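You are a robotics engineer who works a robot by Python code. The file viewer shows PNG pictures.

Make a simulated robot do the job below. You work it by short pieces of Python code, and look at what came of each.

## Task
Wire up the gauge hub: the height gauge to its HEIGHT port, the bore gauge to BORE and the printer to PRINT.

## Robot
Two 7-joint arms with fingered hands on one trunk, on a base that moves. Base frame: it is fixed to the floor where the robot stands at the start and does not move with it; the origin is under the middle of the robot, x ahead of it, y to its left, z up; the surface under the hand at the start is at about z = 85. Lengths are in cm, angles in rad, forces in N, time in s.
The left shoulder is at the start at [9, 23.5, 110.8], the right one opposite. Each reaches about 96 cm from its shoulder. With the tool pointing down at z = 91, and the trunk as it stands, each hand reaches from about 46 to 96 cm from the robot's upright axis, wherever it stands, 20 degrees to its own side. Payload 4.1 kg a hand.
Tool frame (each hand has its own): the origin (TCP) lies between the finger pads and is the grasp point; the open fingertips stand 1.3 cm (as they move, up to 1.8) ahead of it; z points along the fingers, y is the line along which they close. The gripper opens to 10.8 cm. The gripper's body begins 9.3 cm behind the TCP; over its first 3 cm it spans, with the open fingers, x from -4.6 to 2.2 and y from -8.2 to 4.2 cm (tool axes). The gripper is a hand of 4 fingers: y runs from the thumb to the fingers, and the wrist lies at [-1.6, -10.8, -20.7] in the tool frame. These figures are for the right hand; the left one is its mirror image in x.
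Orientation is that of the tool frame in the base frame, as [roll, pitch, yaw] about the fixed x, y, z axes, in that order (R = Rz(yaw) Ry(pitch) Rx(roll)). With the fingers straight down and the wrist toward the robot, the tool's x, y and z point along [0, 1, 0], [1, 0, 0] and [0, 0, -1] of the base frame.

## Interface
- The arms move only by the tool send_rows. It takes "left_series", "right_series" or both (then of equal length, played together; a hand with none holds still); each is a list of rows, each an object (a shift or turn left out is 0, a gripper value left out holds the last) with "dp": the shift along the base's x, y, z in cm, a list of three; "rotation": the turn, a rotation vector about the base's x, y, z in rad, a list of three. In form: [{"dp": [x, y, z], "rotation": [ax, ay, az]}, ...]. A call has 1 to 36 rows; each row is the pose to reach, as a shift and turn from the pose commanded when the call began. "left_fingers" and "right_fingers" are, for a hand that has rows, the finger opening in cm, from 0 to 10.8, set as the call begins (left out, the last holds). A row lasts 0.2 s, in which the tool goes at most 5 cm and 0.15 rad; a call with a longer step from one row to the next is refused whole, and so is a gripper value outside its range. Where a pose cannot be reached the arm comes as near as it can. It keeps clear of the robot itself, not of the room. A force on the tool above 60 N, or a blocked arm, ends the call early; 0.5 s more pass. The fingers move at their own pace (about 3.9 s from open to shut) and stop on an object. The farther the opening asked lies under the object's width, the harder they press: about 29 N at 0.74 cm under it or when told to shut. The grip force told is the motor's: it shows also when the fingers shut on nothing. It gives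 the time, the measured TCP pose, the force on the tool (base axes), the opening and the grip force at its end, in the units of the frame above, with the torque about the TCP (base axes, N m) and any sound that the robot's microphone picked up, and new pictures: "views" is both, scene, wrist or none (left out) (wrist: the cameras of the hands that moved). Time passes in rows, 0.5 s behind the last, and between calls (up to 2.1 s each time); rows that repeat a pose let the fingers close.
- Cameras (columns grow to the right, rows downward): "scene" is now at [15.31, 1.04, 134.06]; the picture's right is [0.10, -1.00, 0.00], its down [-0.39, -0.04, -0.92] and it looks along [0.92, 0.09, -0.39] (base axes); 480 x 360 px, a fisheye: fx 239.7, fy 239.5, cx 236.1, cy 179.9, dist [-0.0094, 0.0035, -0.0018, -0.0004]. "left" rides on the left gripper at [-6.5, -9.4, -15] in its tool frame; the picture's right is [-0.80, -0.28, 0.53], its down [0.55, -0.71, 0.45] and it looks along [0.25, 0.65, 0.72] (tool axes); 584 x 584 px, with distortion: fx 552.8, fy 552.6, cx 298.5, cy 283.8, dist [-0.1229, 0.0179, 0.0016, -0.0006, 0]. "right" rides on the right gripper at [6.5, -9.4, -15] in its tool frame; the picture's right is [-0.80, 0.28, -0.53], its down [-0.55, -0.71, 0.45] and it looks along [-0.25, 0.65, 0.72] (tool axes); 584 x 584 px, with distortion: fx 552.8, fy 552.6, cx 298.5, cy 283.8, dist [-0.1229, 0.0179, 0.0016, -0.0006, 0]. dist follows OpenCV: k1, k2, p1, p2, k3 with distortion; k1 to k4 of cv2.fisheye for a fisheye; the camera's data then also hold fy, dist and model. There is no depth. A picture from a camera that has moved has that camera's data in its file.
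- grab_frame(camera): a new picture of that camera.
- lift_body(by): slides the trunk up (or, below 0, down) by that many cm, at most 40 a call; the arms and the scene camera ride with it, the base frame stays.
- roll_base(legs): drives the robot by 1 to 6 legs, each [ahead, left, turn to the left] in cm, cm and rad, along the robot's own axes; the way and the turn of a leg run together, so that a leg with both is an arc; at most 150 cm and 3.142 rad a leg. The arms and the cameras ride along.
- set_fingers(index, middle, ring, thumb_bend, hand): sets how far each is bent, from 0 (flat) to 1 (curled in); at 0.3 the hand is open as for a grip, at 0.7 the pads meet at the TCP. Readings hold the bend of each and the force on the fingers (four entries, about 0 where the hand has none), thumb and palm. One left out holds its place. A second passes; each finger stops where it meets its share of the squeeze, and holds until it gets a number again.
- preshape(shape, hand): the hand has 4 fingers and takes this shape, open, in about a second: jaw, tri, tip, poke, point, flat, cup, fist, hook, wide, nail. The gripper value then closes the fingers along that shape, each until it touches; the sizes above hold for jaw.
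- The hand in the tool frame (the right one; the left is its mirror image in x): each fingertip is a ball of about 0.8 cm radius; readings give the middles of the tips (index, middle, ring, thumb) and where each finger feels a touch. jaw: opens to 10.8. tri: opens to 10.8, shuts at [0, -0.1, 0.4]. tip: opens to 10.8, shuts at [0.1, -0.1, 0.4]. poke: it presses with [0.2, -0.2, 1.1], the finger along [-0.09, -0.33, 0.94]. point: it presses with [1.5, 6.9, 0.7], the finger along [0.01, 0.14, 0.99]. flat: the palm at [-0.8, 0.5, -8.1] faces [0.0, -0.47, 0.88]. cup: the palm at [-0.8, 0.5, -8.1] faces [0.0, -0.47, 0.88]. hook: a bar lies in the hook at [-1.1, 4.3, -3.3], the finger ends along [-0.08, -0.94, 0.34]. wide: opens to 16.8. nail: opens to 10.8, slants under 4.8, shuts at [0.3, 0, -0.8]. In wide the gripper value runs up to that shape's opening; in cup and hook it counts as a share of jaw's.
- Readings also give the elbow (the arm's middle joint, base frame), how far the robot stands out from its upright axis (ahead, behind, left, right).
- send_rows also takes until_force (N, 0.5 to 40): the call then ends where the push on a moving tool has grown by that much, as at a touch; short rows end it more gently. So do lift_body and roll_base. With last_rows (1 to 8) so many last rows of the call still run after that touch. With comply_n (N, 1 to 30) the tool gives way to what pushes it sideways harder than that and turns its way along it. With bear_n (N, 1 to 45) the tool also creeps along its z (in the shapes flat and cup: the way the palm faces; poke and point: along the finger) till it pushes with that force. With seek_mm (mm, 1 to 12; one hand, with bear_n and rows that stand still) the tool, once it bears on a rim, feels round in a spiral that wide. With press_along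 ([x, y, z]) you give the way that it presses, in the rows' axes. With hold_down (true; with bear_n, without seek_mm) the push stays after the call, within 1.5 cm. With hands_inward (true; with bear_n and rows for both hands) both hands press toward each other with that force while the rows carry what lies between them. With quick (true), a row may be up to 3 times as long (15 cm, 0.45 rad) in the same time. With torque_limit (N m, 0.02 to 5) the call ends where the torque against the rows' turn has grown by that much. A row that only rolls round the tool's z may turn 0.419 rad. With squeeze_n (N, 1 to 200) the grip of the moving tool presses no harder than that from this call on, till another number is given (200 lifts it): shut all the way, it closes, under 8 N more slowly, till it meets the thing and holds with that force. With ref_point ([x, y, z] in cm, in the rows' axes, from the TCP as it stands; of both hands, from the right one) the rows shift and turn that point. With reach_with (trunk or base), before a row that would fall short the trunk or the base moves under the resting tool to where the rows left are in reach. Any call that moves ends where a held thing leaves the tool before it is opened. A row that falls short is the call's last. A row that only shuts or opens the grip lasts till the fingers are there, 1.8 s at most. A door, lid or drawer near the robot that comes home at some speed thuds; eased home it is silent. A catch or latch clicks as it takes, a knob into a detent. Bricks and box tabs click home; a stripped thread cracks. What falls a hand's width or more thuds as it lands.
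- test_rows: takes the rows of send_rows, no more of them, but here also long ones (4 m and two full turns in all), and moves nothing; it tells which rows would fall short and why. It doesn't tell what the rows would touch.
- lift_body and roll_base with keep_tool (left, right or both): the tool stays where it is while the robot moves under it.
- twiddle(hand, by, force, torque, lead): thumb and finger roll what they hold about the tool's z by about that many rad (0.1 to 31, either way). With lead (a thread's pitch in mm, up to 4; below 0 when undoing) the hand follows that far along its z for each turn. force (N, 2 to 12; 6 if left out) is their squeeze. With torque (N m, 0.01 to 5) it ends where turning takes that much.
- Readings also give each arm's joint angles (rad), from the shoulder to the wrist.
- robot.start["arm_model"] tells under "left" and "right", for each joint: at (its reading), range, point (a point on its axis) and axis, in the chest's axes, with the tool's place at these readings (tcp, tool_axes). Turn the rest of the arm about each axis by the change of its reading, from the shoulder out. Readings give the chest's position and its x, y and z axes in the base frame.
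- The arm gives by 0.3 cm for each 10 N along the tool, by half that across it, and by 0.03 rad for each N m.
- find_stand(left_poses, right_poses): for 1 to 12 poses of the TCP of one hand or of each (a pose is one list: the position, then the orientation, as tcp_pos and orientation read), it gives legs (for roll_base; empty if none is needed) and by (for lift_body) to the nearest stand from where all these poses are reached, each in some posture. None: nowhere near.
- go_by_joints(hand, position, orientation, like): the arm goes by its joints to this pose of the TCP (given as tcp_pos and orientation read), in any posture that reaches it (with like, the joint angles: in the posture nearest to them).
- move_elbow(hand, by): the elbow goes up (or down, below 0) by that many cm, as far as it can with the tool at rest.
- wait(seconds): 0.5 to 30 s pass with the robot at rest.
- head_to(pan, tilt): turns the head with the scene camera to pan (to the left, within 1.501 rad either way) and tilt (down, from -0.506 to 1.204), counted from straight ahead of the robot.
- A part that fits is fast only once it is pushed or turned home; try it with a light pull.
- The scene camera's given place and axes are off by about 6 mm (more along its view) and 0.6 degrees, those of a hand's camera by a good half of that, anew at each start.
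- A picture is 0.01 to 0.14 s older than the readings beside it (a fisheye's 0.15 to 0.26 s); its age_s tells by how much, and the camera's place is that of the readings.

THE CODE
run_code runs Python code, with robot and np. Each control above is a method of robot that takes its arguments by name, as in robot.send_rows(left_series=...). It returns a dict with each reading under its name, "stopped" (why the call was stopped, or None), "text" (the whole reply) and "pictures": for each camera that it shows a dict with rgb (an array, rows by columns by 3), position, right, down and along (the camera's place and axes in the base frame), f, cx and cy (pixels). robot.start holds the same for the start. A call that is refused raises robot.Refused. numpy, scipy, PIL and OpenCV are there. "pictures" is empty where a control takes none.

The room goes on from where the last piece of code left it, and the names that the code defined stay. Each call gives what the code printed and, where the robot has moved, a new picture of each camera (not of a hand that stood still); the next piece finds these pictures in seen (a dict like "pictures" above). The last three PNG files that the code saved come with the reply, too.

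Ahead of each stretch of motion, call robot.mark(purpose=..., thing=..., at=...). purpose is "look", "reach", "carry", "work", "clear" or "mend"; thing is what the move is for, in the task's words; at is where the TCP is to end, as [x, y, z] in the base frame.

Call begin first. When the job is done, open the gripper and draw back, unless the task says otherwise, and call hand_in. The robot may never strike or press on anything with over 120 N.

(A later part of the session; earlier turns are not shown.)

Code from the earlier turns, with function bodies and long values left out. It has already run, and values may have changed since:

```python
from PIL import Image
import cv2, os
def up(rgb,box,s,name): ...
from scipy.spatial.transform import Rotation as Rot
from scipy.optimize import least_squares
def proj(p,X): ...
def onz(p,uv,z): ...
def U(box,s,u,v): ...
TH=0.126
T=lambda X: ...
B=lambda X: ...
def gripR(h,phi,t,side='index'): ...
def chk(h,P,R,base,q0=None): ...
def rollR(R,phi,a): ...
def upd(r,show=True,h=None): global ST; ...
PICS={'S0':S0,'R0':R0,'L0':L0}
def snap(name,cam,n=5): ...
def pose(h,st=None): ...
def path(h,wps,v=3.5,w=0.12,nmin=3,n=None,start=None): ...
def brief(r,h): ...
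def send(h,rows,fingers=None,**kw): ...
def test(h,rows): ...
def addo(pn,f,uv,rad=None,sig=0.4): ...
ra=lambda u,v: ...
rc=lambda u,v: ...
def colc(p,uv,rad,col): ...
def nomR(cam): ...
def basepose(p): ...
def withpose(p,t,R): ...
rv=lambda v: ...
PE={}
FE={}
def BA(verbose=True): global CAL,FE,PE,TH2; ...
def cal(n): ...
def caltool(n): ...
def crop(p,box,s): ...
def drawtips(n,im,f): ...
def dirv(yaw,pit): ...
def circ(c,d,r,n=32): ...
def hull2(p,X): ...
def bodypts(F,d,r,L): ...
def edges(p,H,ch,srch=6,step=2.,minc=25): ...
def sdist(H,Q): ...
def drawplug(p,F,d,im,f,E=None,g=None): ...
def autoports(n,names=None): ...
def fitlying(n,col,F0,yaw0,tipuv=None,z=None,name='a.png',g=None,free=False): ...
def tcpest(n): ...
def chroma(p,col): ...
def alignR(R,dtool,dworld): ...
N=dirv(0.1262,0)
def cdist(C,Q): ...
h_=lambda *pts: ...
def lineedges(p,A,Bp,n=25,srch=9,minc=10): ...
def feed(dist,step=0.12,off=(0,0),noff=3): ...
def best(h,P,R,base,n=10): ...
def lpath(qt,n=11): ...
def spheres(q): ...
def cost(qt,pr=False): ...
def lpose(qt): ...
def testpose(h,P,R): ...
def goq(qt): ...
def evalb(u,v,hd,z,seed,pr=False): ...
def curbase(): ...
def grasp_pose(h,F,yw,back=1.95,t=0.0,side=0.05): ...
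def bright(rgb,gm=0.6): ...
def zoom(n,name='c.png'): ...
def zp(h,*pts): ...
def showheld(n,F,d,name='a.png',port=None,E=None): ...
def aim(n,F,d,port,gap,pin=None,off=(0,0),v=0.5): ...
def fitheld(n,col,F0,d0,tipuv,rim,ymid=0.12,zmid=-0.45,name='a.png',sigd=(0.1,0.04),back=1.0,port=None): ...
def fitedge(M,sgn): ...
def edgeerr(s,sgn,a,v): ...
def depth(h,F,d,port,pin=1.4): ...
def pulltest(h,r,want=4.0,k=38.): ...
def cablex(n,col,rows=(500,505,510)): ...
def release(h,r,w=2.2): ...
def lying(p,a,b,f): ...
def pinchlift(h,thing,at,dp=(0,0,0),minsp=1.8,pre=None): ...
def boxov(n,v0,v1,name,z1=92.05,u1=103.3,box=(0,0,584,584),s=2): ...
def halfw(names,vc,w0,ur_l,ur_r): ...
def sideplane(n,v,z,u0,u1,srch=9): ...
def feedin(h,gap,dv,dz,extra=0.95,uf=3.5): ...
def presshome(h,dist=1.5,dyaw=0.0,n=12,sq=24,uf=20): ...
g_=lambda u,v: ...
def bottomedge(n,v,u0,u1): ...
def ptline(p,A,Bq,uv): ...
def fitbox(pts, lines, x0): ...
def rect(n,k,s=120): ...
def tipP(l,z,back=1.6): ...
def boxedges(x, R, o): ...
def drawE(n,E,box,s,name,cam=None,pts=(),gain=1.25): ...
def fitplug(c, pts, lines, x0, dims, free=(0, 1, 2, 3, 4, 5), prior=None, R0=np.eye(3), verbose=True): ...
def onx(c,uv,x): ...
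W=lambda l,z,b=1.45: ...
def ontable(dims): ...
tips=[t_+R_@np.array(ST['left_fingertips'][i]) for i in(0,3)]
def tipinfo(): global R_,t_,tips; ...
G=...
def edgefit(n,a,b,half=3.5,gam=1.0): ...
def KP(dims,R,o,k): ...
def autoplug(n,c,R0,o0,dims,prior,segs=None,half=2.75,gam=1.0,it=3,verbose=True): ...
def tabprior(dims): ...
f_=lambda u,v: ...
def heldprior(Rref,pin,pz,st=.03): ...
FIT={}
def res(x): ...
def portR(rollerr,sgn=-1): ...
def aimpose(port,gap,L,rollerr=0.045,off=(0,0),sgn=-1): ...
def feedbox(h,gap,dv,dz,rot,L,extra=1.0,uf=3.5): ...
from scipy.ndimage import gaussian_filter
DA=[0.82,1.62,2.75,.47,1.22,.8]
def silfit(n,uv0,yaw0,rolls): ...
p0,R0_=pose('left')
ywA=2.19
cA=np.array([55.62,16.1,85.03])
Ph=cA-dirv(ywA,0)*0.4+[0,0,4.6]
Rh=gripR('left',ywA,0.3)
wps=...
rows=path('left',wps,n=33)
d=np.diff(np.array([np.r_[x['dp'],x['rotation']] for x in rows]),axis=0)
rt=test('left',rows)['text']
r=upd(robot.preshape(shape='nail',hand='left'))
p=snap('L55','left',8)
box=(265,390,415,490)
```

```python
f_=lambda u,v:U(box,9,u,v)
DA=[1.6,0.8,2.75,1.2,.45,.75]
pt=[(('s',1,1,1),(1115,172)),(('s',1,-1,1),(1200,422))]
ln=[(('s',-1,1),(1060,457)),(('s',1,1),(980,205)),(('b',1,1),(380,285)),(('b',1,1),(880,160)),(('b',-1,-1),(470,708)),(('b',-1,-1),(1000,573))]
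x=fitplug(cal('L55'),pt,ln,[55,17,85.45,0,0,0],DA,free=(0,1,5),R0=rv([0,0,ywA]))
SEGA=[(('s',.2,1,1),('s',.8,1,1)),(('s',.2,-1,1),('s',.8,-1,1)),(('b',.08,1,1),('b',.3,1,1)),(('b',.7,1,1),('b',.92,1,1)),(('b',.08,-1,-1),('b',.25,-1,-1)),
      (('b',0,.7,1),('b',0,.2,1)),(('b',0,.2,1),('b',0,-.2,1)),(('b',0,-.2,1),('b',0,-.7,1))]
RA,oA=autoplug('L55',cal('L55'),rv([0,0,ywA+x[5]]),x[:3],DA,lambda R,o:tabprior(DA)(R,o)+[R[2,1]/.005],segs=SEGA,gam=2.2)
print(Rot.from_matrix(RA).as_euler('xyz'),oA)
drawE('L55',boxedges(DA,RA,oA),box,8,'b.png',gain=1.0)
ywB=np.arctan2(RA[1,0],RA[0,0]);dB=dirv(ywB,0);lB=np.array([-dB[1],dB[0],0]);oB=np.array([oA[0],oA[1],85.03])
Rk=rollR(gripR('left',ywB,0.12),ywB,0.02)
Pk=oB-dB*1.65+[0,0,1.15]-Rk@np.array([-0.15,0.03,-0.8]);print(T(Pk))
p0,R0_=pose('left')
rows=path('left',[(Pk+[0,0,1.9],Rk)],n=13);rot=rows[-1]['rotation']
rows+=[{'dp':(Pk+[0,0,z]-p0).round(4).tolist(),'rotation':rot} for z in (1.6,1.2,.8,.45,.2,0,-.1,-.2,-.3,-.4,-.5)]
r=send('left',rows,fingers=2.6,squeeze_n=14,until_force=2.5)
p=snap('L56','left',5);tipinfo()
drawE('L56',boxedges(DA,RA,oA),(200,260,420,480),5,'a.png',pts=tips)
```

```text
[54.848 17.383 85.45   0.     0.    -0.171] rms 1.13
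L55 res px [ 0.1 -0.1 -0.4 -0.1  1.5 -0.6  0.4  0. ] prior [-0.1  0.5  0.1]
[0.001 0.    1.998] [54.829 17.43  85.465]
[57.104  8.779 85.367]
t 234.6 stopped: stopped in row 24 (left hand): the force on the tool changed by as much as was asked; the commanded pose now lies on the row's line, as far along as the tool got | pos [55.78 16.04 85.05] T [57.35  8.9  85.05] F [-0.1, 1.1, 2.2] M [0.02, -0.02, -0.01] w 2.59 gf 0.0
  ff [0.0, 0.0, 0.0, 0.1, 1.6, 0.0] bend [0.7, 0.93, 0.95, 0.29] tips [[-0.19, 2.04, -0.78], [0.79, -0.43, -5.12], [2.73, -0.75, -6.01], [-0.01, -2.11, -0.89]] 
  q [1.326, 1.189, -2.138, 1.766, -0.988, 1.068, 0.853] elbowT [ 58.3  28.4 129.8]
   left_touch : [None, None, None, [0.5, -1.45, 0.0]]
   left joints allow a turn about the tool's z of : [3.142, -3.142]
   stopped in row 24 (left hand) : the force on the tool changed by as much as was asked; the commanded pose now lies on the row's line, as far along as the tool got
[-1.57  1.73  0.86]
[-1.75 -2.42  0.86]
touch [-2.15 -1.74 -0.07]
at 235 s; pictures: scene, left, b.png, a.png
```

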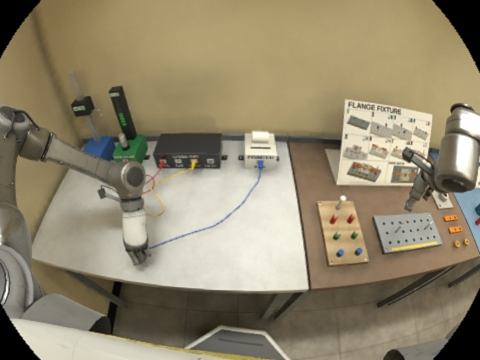

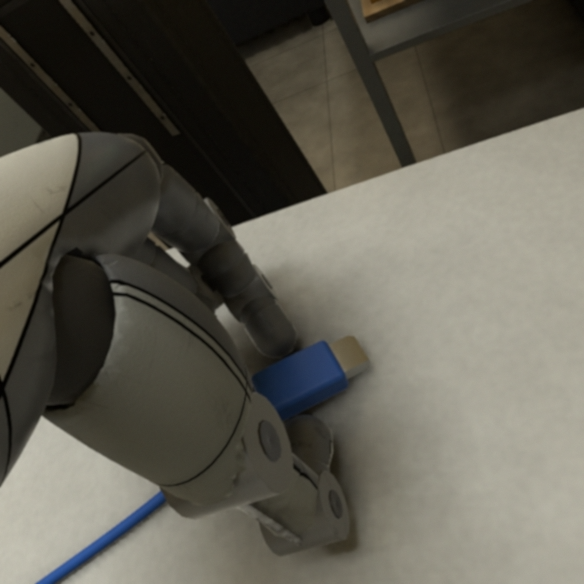

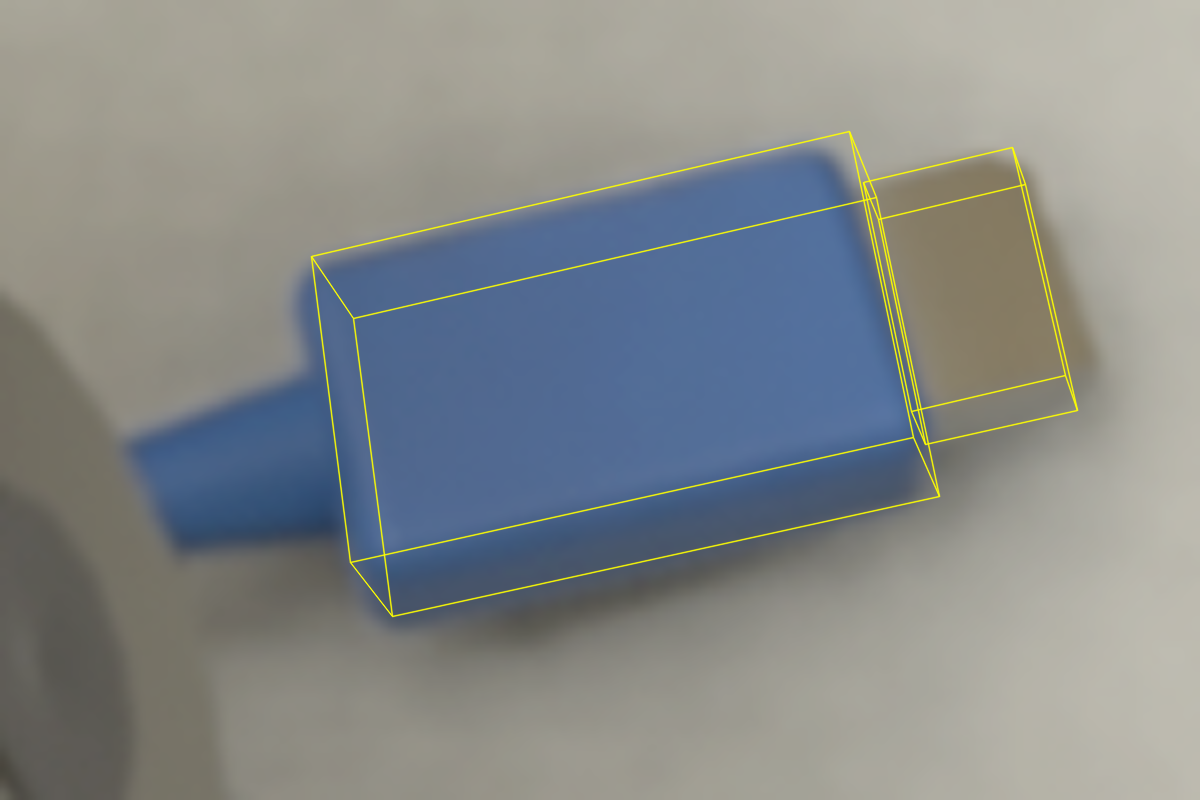

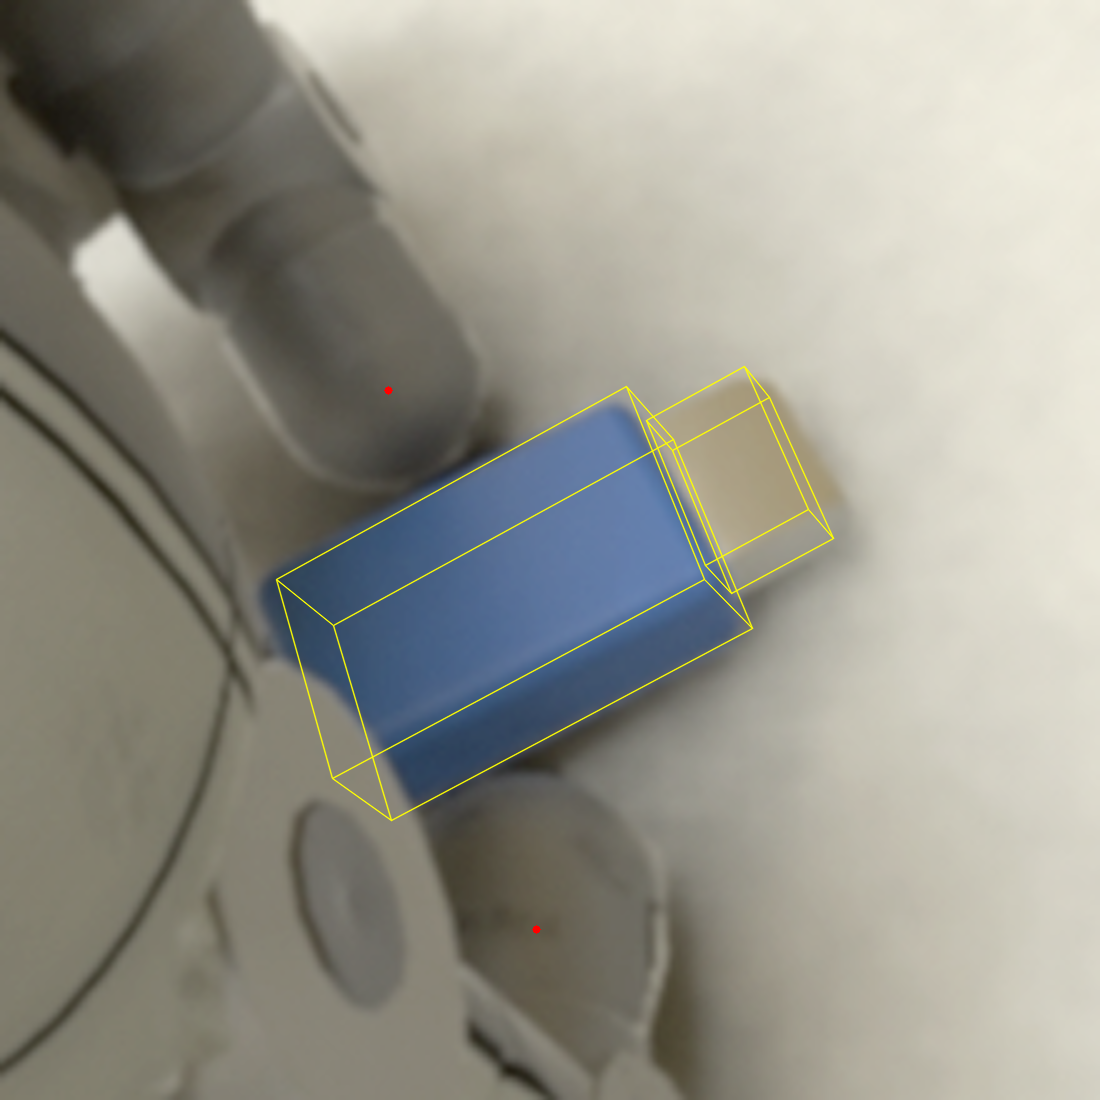

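```python
def restprior(dims): return lambda R,o:[(min((o+R@[0,s*dims[0]/2,-dims[1]/2])[2] for s in(-1,1))-84.98)/.04]
SEGA=[(('s',.2,1,1),('s',.8,1,1)),(('s',.2,-1,1),('s',.8,-1,1)),(('b',.08,1,1),('b',.3,1,1)),(('b',.75,1,1),('b',.92,1,1)),(('b',.08,-1,-1),('b',.25,-1,-1)),
      (('b',0,.7,1),('b',0,.2,1)),(('b',0,.2,1),('b',0,-.2,1)),(('b',0,-.2,1),('b',0,-.7,1)),(('b',0,-1,.5),('b',0,-1,-.5))]
for n,ex in(('L55',[(('b',.75,-1,-1),('b',.92,-1,-1)),(('b',1,.8,1),('b',1,.5,1)),(('b',1,-.5,1),('b',1,-.9,1))]),('L56',[(('b',.7,-1,-1),('b',.88,-1,-1))])):
    R,o=autoplug(n,cal(n),Rot.from_euler('xyz',[0,.28,2.14]).as_matrix(),oA-dB*.15,DA,lambda R,o:restprior(DA)(R,o)+[R[2,1]/.1],segs=SEGA+ex,gam=2.2,it=5);FIT[n]=(R,o)
    print(Rot.from_matrix(R).as_euler('xyz'),o)
drawE('L55',boxedges(DA,*FIT['L55']),box,8,'b.png',gain=1.0)
drawE('L56',boxedges(DA,*FIT['L56']),(235,315,385,435),8,'a.png',gain=1.0)
up(bright(PICS['L56']['rgb'],.9),(235,315,385,435),8,'c.png')
```

```text
L55 res px [-0.   0.  -0.4 -0.4  1.1  0.4  0.2  0.  -0.4  0.6 -0.3 -0. ] prior [5.  0.3]
[0.029 0.265 2.136] [54.916 17.38  85.59 ]
L56 res px [ 0.   0.2 -0.2 -0.2  0.6  0.2  0.1  0.  -0.6  0.3] prior [1.  0.5]
[0.047 0.237 2.128] [54.855 17.403 85.445]
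at 235 s; pictures: b.png, a.png, c.png
```

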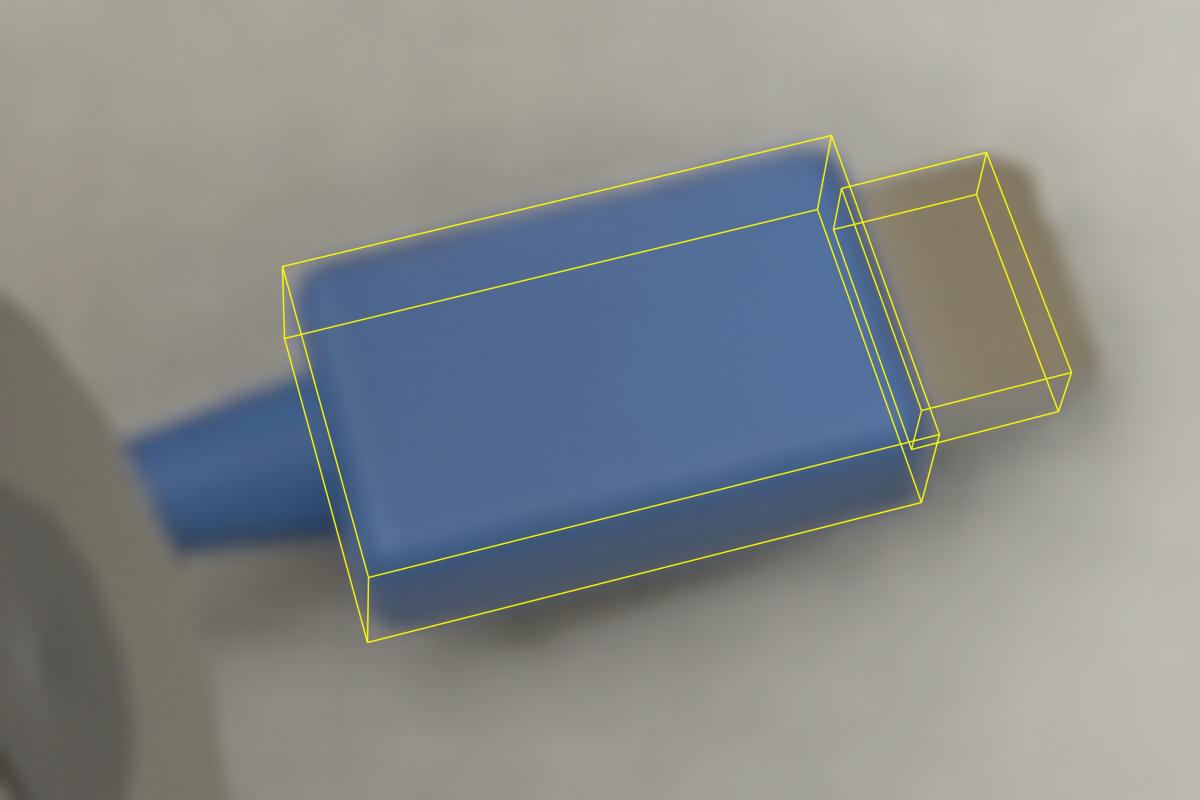

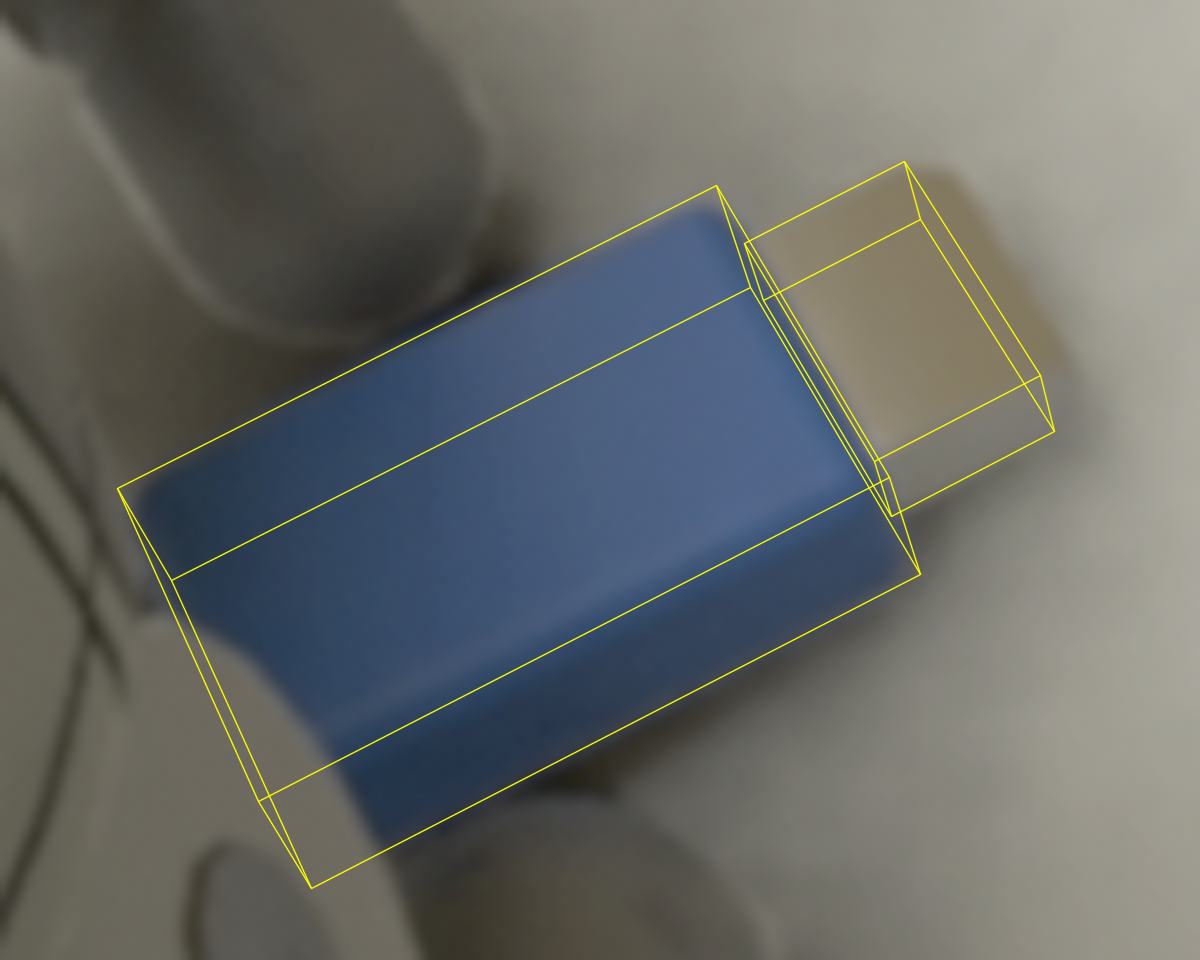

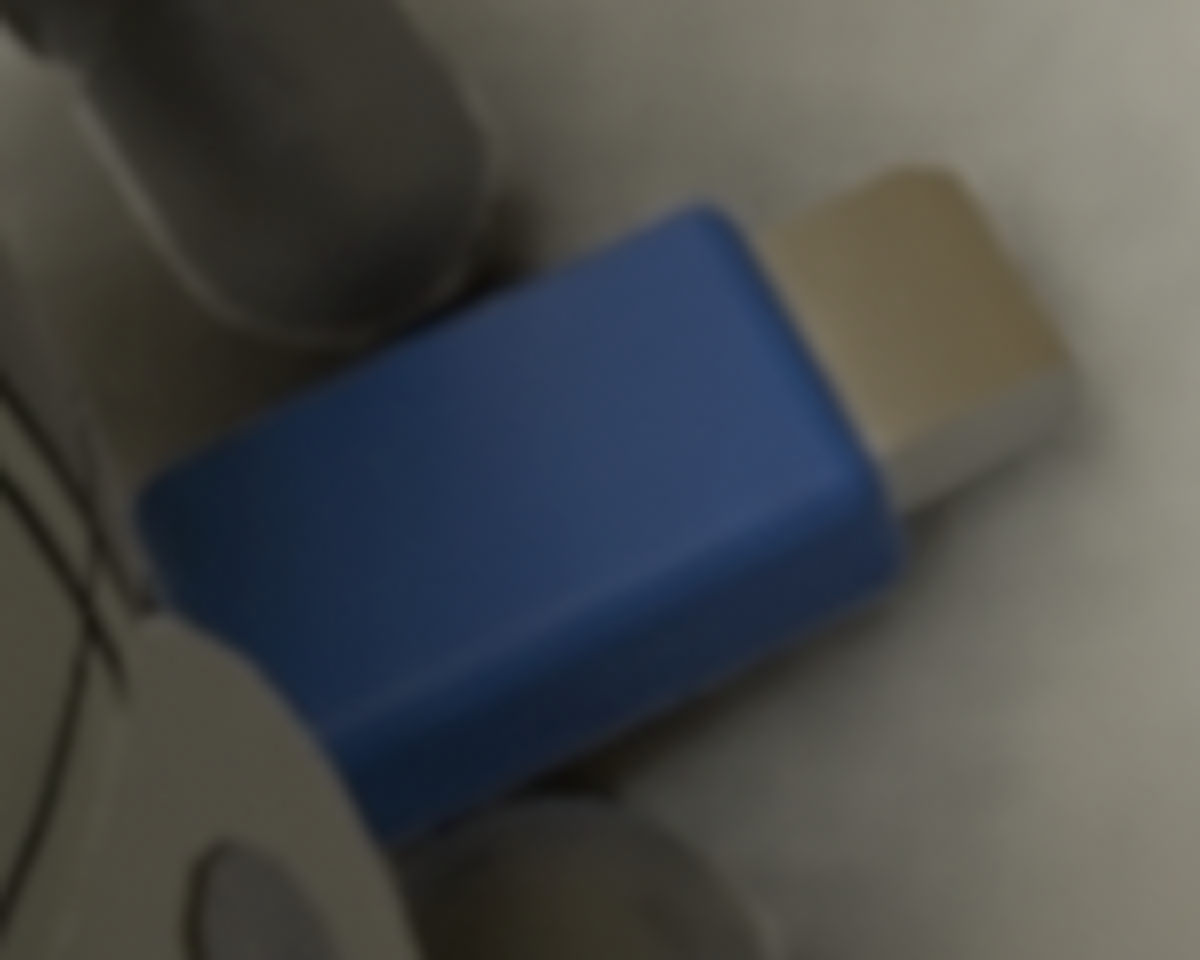

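```python
r=send('left',[{'dp':((lB*0.12+[0,0,0.06])*a).tolist(),'rotation':[0,0,0.155*a]} for a in (.35,.8,1)])
r=send('left',[{'dp':[0,0,0]}]*3,fingers=0,squeeze_n=5)
p=snap('L57','left',5)
R,o=FIT['L56'];ywB=2.13;dB=dirv(ywB,0);lB=np.array([-dB[1],dB[0],0]);oB=np.array([o[0],o[1],85.03]);tipinfo()
drawE('L57',boxedges(DA,R,o),(235,315,385,435),8,'a.png',gain=1.0,pts=tips)
if min(r['left_finger forces'][0],r['left_finger forces'][4])>2.5 and r['left_fingertips'][0][1]-r['left_fingertips'][3][1]>2.55:
    robot.mark(purpose='carry',thing='hub plug of the printer lead to PRINT',at=(FE['PRINT']-N*1.7).round(1).tolist())
    r=send('left',[{'dp':[0,0,z]} for z in (0.05,0.3,0.9,1.6,2.4,3.2)],fingers=0,squeeze_n=13)
    p=snap('L58','left',5);up(bright(p['rgb'],.9),(235,315,385,435),8,'c.png')
```

```text
t 235.6 stopped: None | pos [55.52 15.98 85.11] T [57.09  8.88 85.11] F [0.3, 0.0, 1.1] M [-0.01, -0.05, 0.01] w 2.64 gf 0.0
  ff [0.0, 0.1, 0.1, 0.0, 0.5, 0.1] bend [0.7, 0.93, 0.95, 0.29] tips [[-0.19, 2.04, -0.78], [0.79, -0.43, -5.12], [2.73, -0.75, -6.01], [0.02, -2.31, -0.84]] 
  q [1.297, 1.23, -2.126, 1.772, -0.93, 1.019, 0.916] elbowT [ 57.   29.7 129.5]
   left_touch : [None, None, None, [0.47, -1.6, 0.04]]
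   left joints allow a turn about the tool's z of : [3.316, -2.967]
t 237.3 stopped: None | pos [55.55 15.98 85.14] T [57.12  8.87 85.14] F [-0.3, 0.1, -1.0] M [0.0, 0.01, 0.03] w 1.31 gf 5.0
  ff [4.4, 0.0, 0.0, 0.0, 4.5, 0.0] bend [0.72, 0.98, 1.0, 0.29] tips [[-0.3, 1.54, -0.8], [0.87, -0.25, -5.88], [2.69, -0.76, -6.8], [-0.08, -1.43, -0.96]] 
  q [1.297, 1.23, -2.124, 1.772, -0.93, 1.021, 0.915] elbowT [ 57.   29.7 129.5]
   left_mean force : [-0.13, -0.13, 0.14]
   left_touch : [[-0.21, 1.0, -0.79], None, None, [-0.11, -0.72, -0.89]]
   right_mean force : [-0.04, -0.03, 0.01]
   left joints allow a turn about the tool's z of : [3.316, -2.967]
[-1.42  1.69  0.98]
[-1.58 -1.29  1.04]
touch [-1.49  1.15  0.94]
touch [-1.56 -0.58  0.99]
t 239.0 stopped: None | pos [55.61 15.95 88.19] T [57.17  8.84 88.19] F [0.8, 0.7, -0.3] M [0.02, 0.04, -0.01] w 1.26 gf 13.3
  ff [11.4, 0.1, 0.1, 0.0, 11.6, 0.0] bend [0.72, 1.0, 1.0, 0.29] tips [[-0.28, 1.41, -0.77], [0.89, -0.33, -6.32], [2.81, -0.43, -7.07], [-0.08, -1.43, -0.96]] 
  q [1.351, 1.283, -2.117, 1.827, -0.935, 1.063, 0.946] elbowT [ 56.1  30.3 131.4]
   left_touch : [[-0.28, 0.92, -0.82], None, None, [-0.12, -0.88, -0.9]]
   left joints allow a turn about the tool's z of : [3.316, -1.571]
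at 239 s; pictures: scene, left, a.png, c.png
```

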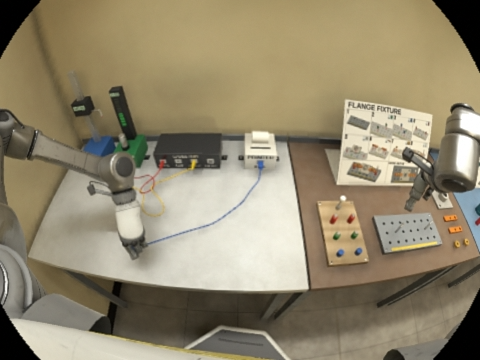

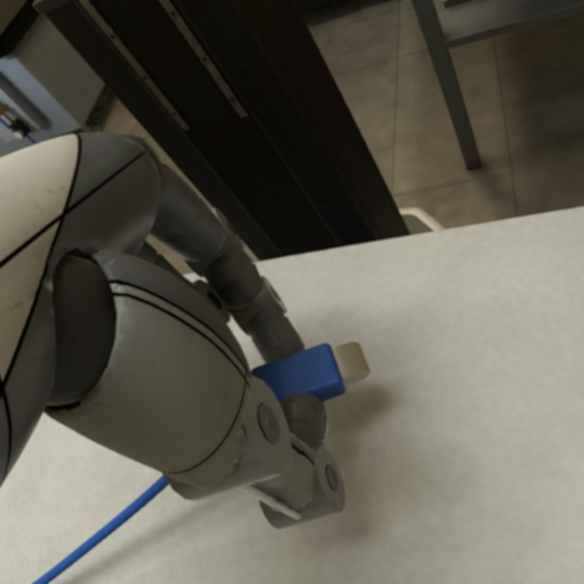

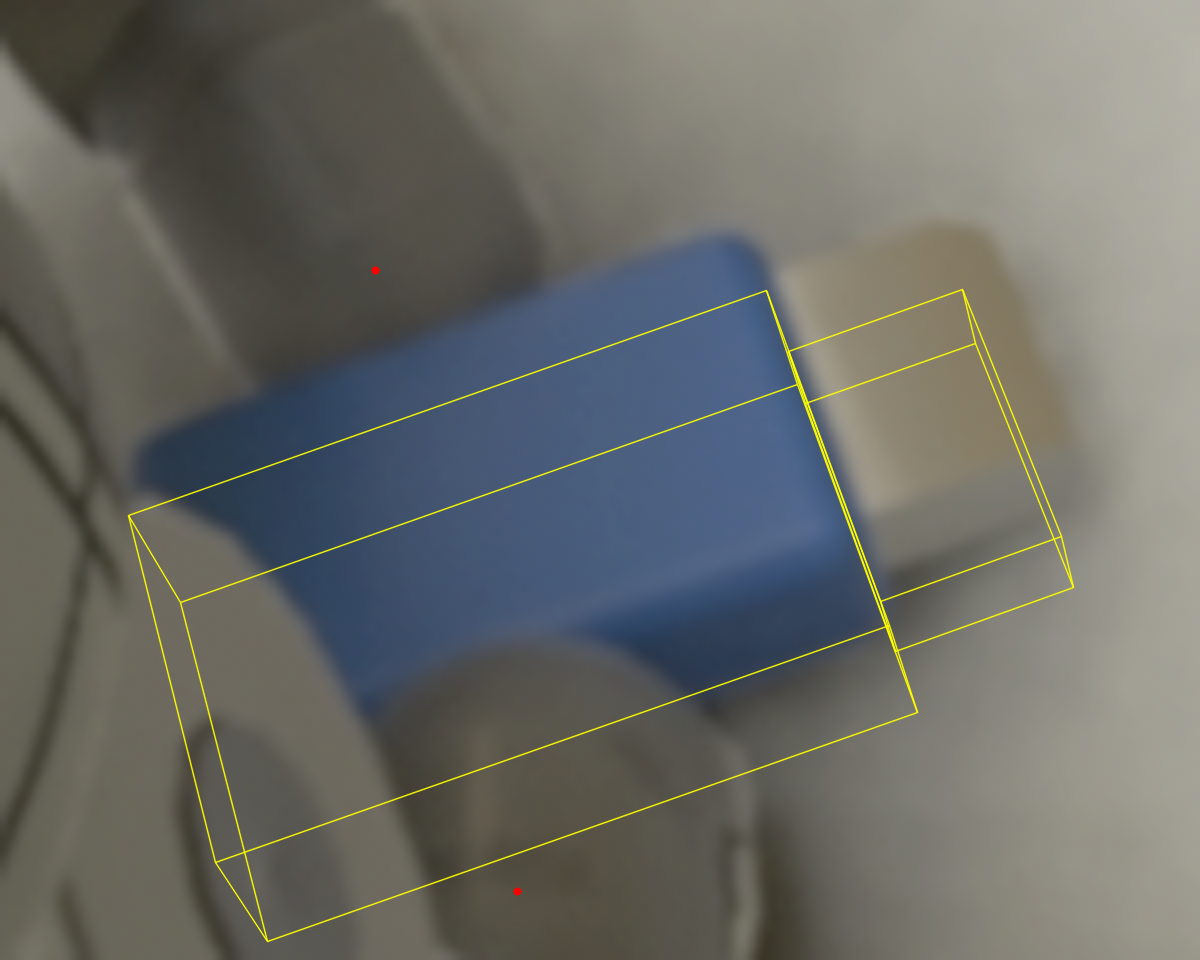

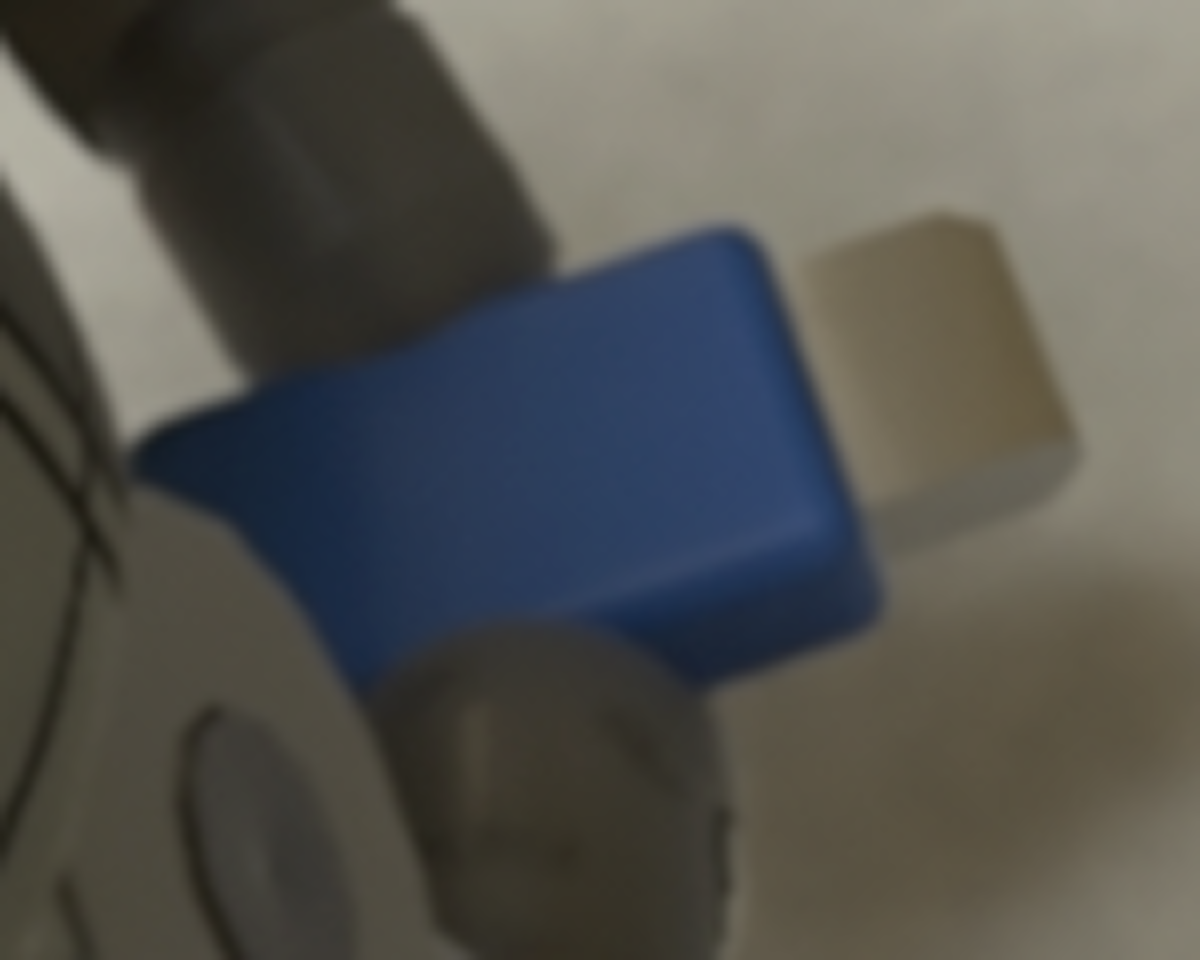

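```python
SEGAH=[(('s',.3,1,1),('s',.85,1,1)),(('s',.2,-1,1),('s',.85,-1,1)),(('s',.2,-1,-1),('s',.8,-1,-1)),(('b',.08,1,1),('b',.25,1,1)),(('b',.87,1,1),('b',.94,1,1)),(('b',.08,-1,-1),('b',.2,-1,-1)),
      (('b',0,.7,1),('b',0,.2,1)),(('b',0,.2,1),('b',0,-.2,1)),(('b',0,-.2,1),('b',0,-.7,1)),(('b',0,-1,.5),('b',0,-1,-.4))]
R,o=FIT['L56'];R,o=autoplug('L57',cal('L57'),R,o+lB*.36,DA,lambda R,o:restprior(DA)(R,o)+[R[2,1]/.1,(R[2,0]+.24)/.03],segs=SEGAH,gam=2.2,it=5);print(Rot.from_matrix(R).as_euler('xyz'),o)
tt,RR=tcpest('L57');Rt,ot=RR.T@R,RR.T@(o-tt);PIN=np.array([-.19,.05,-.87]);print('pinch in plug',Rt.T@(PIN-ot))
RH,oH=autoplug('L58',caltool('L58'),Rt,ot,DA,heldprior(Rt,PIN,.15,.1),segs=SEGAH,gam=2.2,it=5);print(oH,RH.round(3),'rel',Rot.from_matrix(Rt.T@RH).as_rotvec().round(3),RH.T@(PIN-oH))
drawE('L58',boxedges(DA,RH,oH),(235,315,385,435),8,'c.png',cam=caltool('L58'),gain=1.0)
Pn,Rn=aimpose('PRINT',3.6,0.95,rollerr=0,off=(0,0.9),sgn=0)
print(T(Pn),proj(caltool('L58'),Rn.T@(FE['PRINT']-Pn)))
rows=path('left',[(B([59.5,7.5,91.5]),gripR('left',1.85,.2)),(B([69,1.5,93.5]),gripR('left',0.95,.33)),(B([79,-7,92]),gripR('left',0.3,.36)),(Pn,Rn)],v=2.5,w=0.115)
rt=test('left',rows+[{'dp':(np.array(rows[-1]['dp'])+N*5.2-[0,0,.9]).tolist(),'rotation':rows[-1]['rotation']}])['text']
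if 'every row is in reach' in rt and np.abs(Rot.from_matrix(Rn@gripR('left',TH,.36).T).as_rotvec()).max()<.2:
    r=send('left',rows)
    p=snap('L59','left',8);s=snap('S43','scene',6)
    Image.fromarray(bright(p['rgb'],.7)).resize((1168,1168),Image.BICUBIC).save('a.png')
    uv=proj(cal('L59'),FE['PRINT']);print(uv);bx=(int(uv[0])-40,int(uv[1])-45,int(uv[0])+40,int(uv[1])+45);print(bx);up(bright(p['rgb'],.8),bx,12,'b.png')
```

```text
L57 res px [-0.   0.   0.1 -0.3  0.   0.7  0.   0.1  0.2 -0.3] prior [ 0.5  0.3 -0.3]
[0.033 0.25  2.131] [54.501 17.235 85.411]
pinch in plug [-1.605 -0.045  0.279]
L58 res px [ 0.   0.1 -0.1 -0.3  0.   0.4 -0.1  0.1  0.3 -0.3] prior [ 0.4 -0.7  0.4]
[-1.671 -0.062 -0.235] [[-0.942 -0.051 -0.332]
 [-0.058  0.998  0.011]
 [ 0.331  0.03  -0.943]] rel [-0.027 -0.038 -0.026] [-1.611  0.018  0.108]
[85.217 -9.744 89.202] [470.816 334.365]
22 rows: every row is in reach
left fingertips at the last pose, as now bent (base frame): [[90.6, 3.1, 89.2], [88.1, 0.8, 94.0], [86.1, 0.4, 94.2], [90.9, 0.3, 89.2]]
t 244.2 stopped: None | pos [85.61  1.06 89.27] T [85.06 -9.71 89.27] F [0.0, -0.3, 0.5] M [-0.01, 0.05, 0.01] w 1.22 gf 13.1
  ff [11.2, 0.1, 0.1, 0.1, 11.2, 0.1] bend [0.72, 1.0, 1.0, 0.29] tips [[-0.28, 1.41, -0.77], [0.89, -0.33, -6.32], [2.81, -0.43, -7.07], [-0.08, -1.43, -0.96]] 
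  q [1.642, 0.463, -2.105, 1.299, -1.681, 1.395, -0.082] elbowT [ 68.4   0.7 132.1]
   left_touch : [[-0.33, 0.9, -0.77], None, None, [-0.21, -0.85, -0.93]]
   left joints allow a turn about the tool's z of : [1.745, -6.109]
[474.343 335.07 ]
(434, 290, 514, 380)
at 244 s; pictures: scene, left, c.png, a.png, b.png
```

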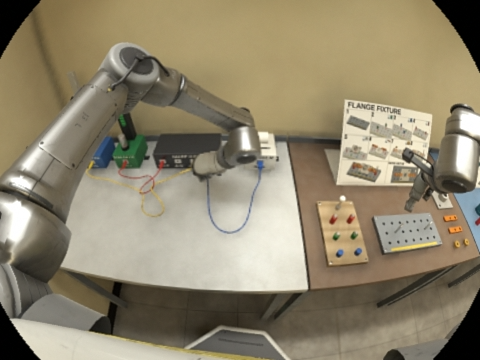

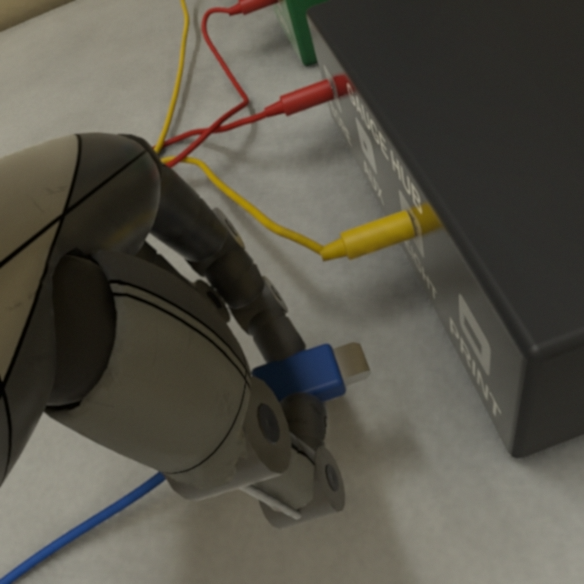

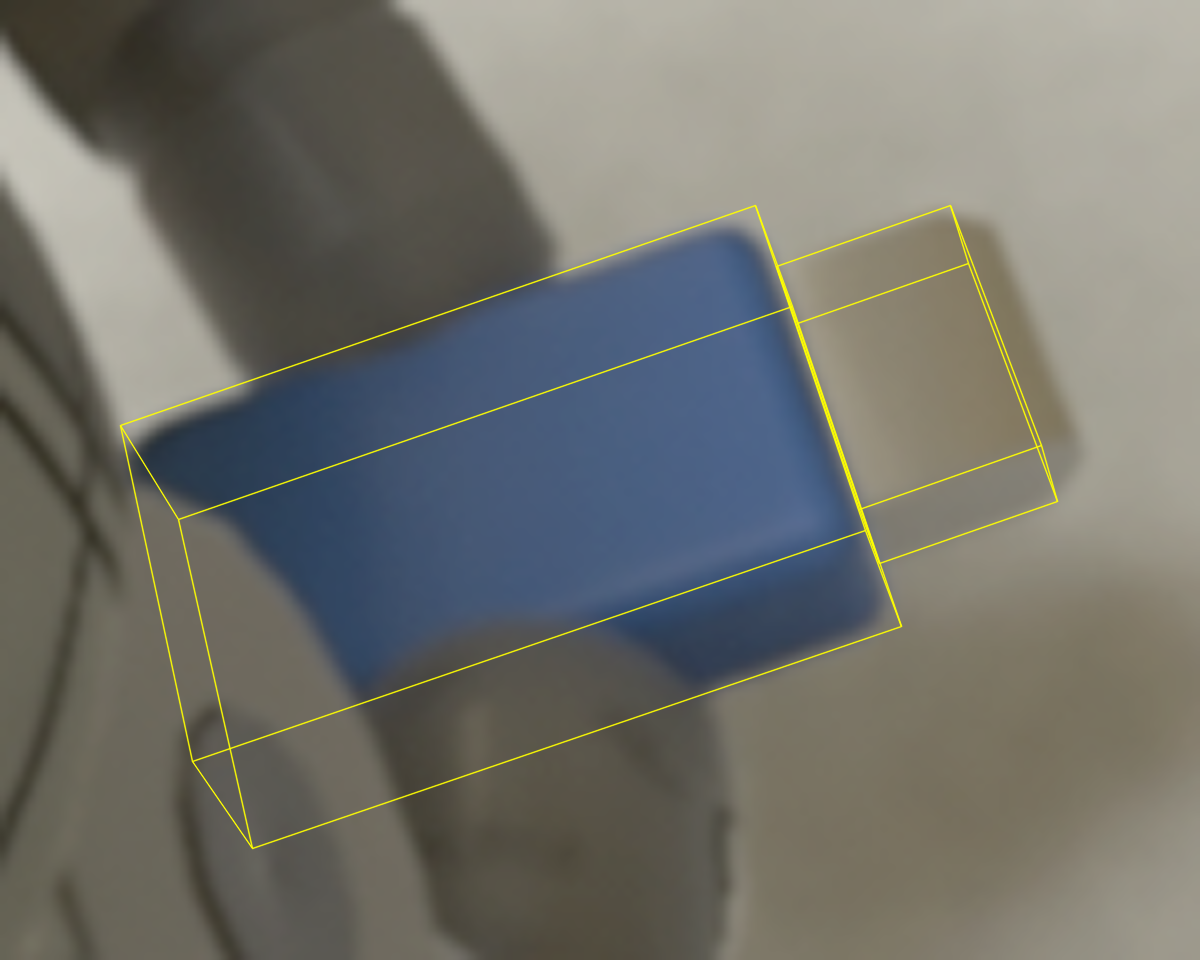

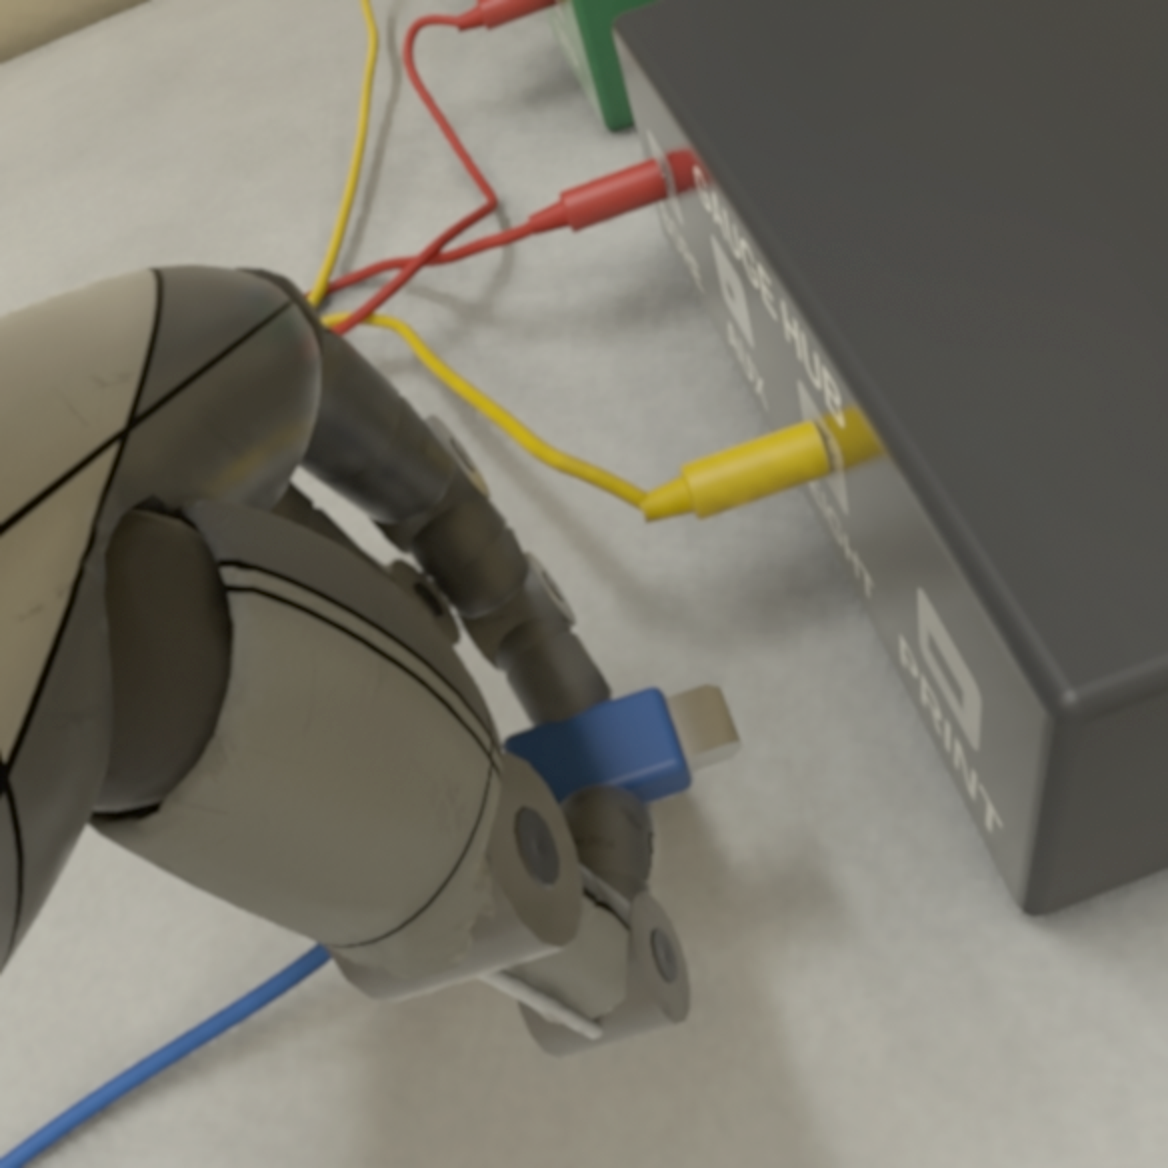

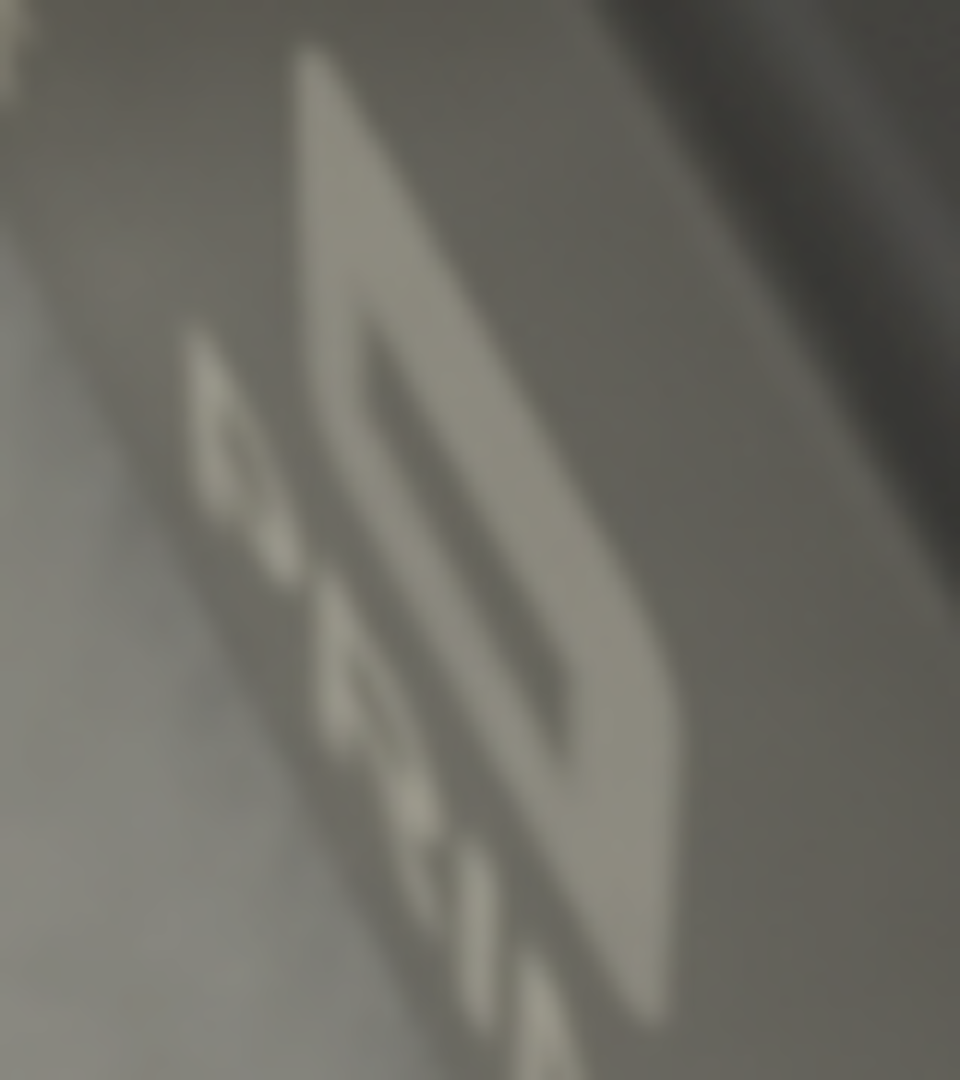

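```python
addo('L59','PRINT',(472.5,334.5),sig=0.4);BA(False);print(T(FE['PRINT']),PE['L59'].round(3))
RH,oH=autoplug('L59',caltool('L59'),RH,oH,DA,heldprior(Rt,PIN,.2,.05),segs=SEGAH,gam=2.2,it=5);print(oH,'rel',Rot.from_matrix(Rt.T@RH).as_rotvec().round(3),RH.T@(PIN-oH))
st=tcpest('L59');print([T(st[1]@RH[:,i]).round(3) for i in range(3)])
Pn,Rn=aimpose('PRINT',0.65,0.95,rollerr=0,sgn=0)
rows=path('left',[(Pn-N*1.0+[0,0,.1],Rn),(Pn,Rn)],v=0.55,w=0.025,start=st)
r=send('left',rows,until_force=4)
p=snap('L60','left',8);box=(290,300,430,410)
R,o=autoplug('L60',caltool('L60'),RH,oH,DA,heldprior(Rt,PIN,.2,.05),segs=SEGAH,gam=2.2,it=5);print(o,'rel',Rot.from_matrix(Rt.T@R).as_rotvec().round(3))
tt,RR=tcpest('L60');hole=[FE['PRINT']+B([0,a*.665,b*.29]) for a,b in((1,1),(1,-1),(-1,-1),(-1,1))]
drawE('L60',boxedges(DA,RR@R,tt+RR@o)+[(hole[i],hole[(i+1)%4]) for i in range(4)],box,9,'a.png',gain=1.1)
up(bright(p['rgb'],.8),box,10,'b.png')
print('tip-port',T(tt+RR@(o+R[:,0]*.95)-FE['PRINT']),[T(RR@R[:,i]).round(3) for i in range(3)],proj(cal('L60'),FE['PRINT']))
```

```text
[91.251 -9.717 89.095] [ 0.024 -0.009 -0.001 -0.    -0.    -0.   ]
L59 res px [ 0.1  0.1 -0.2 -0.3 -0.   0.3 -0.  -0.   0.1 -0.1] prior [ 0.3 -0.9  0.6]
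[-1.672 -0.068 -0.179] rel [-0.023 -0.029 -0.031] [-1.633  0.014  0.146]
[array([ 1.   , -0.008, -0.012]), array([0.008, 1.   , 0.004]), array([ 0.012, -0.004,  1.   ])]
t 246.0 stopped: None | pos [88.69  1.48 88.32] T [88.17 -9.68 88.32] F [0.4, 0.1, 0.7] M [0.01, 0.01, 0.0] w 1.22 gf 12.9
  ff [11.2, 0.0, 0.1, 0.1, 11.2, 0.0] bend [0.72, 1.0, 1.0, 0.29] tips [[-0.28, 1.41, -0.77], [0.89, -0.33, -6.32], [2.81, -0.43, -7.07], [-0.08, -1.43, -0.96]] 
  q [1.606, 0.436, -2.1, 1.164, -1.684, 1.375, -0.159] elbowT [ 68.2   0.2 130.3]
   left_touch : [[-0.27, 0.85, -0.81], None, None, [-0.19, -0.82, -0.91]]
   left joints allow a turn about the tool's z of : [1.745, -6.283]
L60 res px [ 0.1  0.1 -1.  -0.1  0.1 -0.2  0.  -0.1  0.1 -0. ] prior [-0.1 -0.4  0.5]
[-1.656 -0.047 -0.141] rel [-0.016 -0.024 -0.032]
tip-port [-0.546  0.084 -0.058] [array([ 1.   ,  0.001, -0.005]), array([-0.001,  1.   ,  0.006]), array([ 0.005, -0.006,  1.   ])] [383.027 353.263]
at 246 s; pictures: scene, left, a.png, b.png
```

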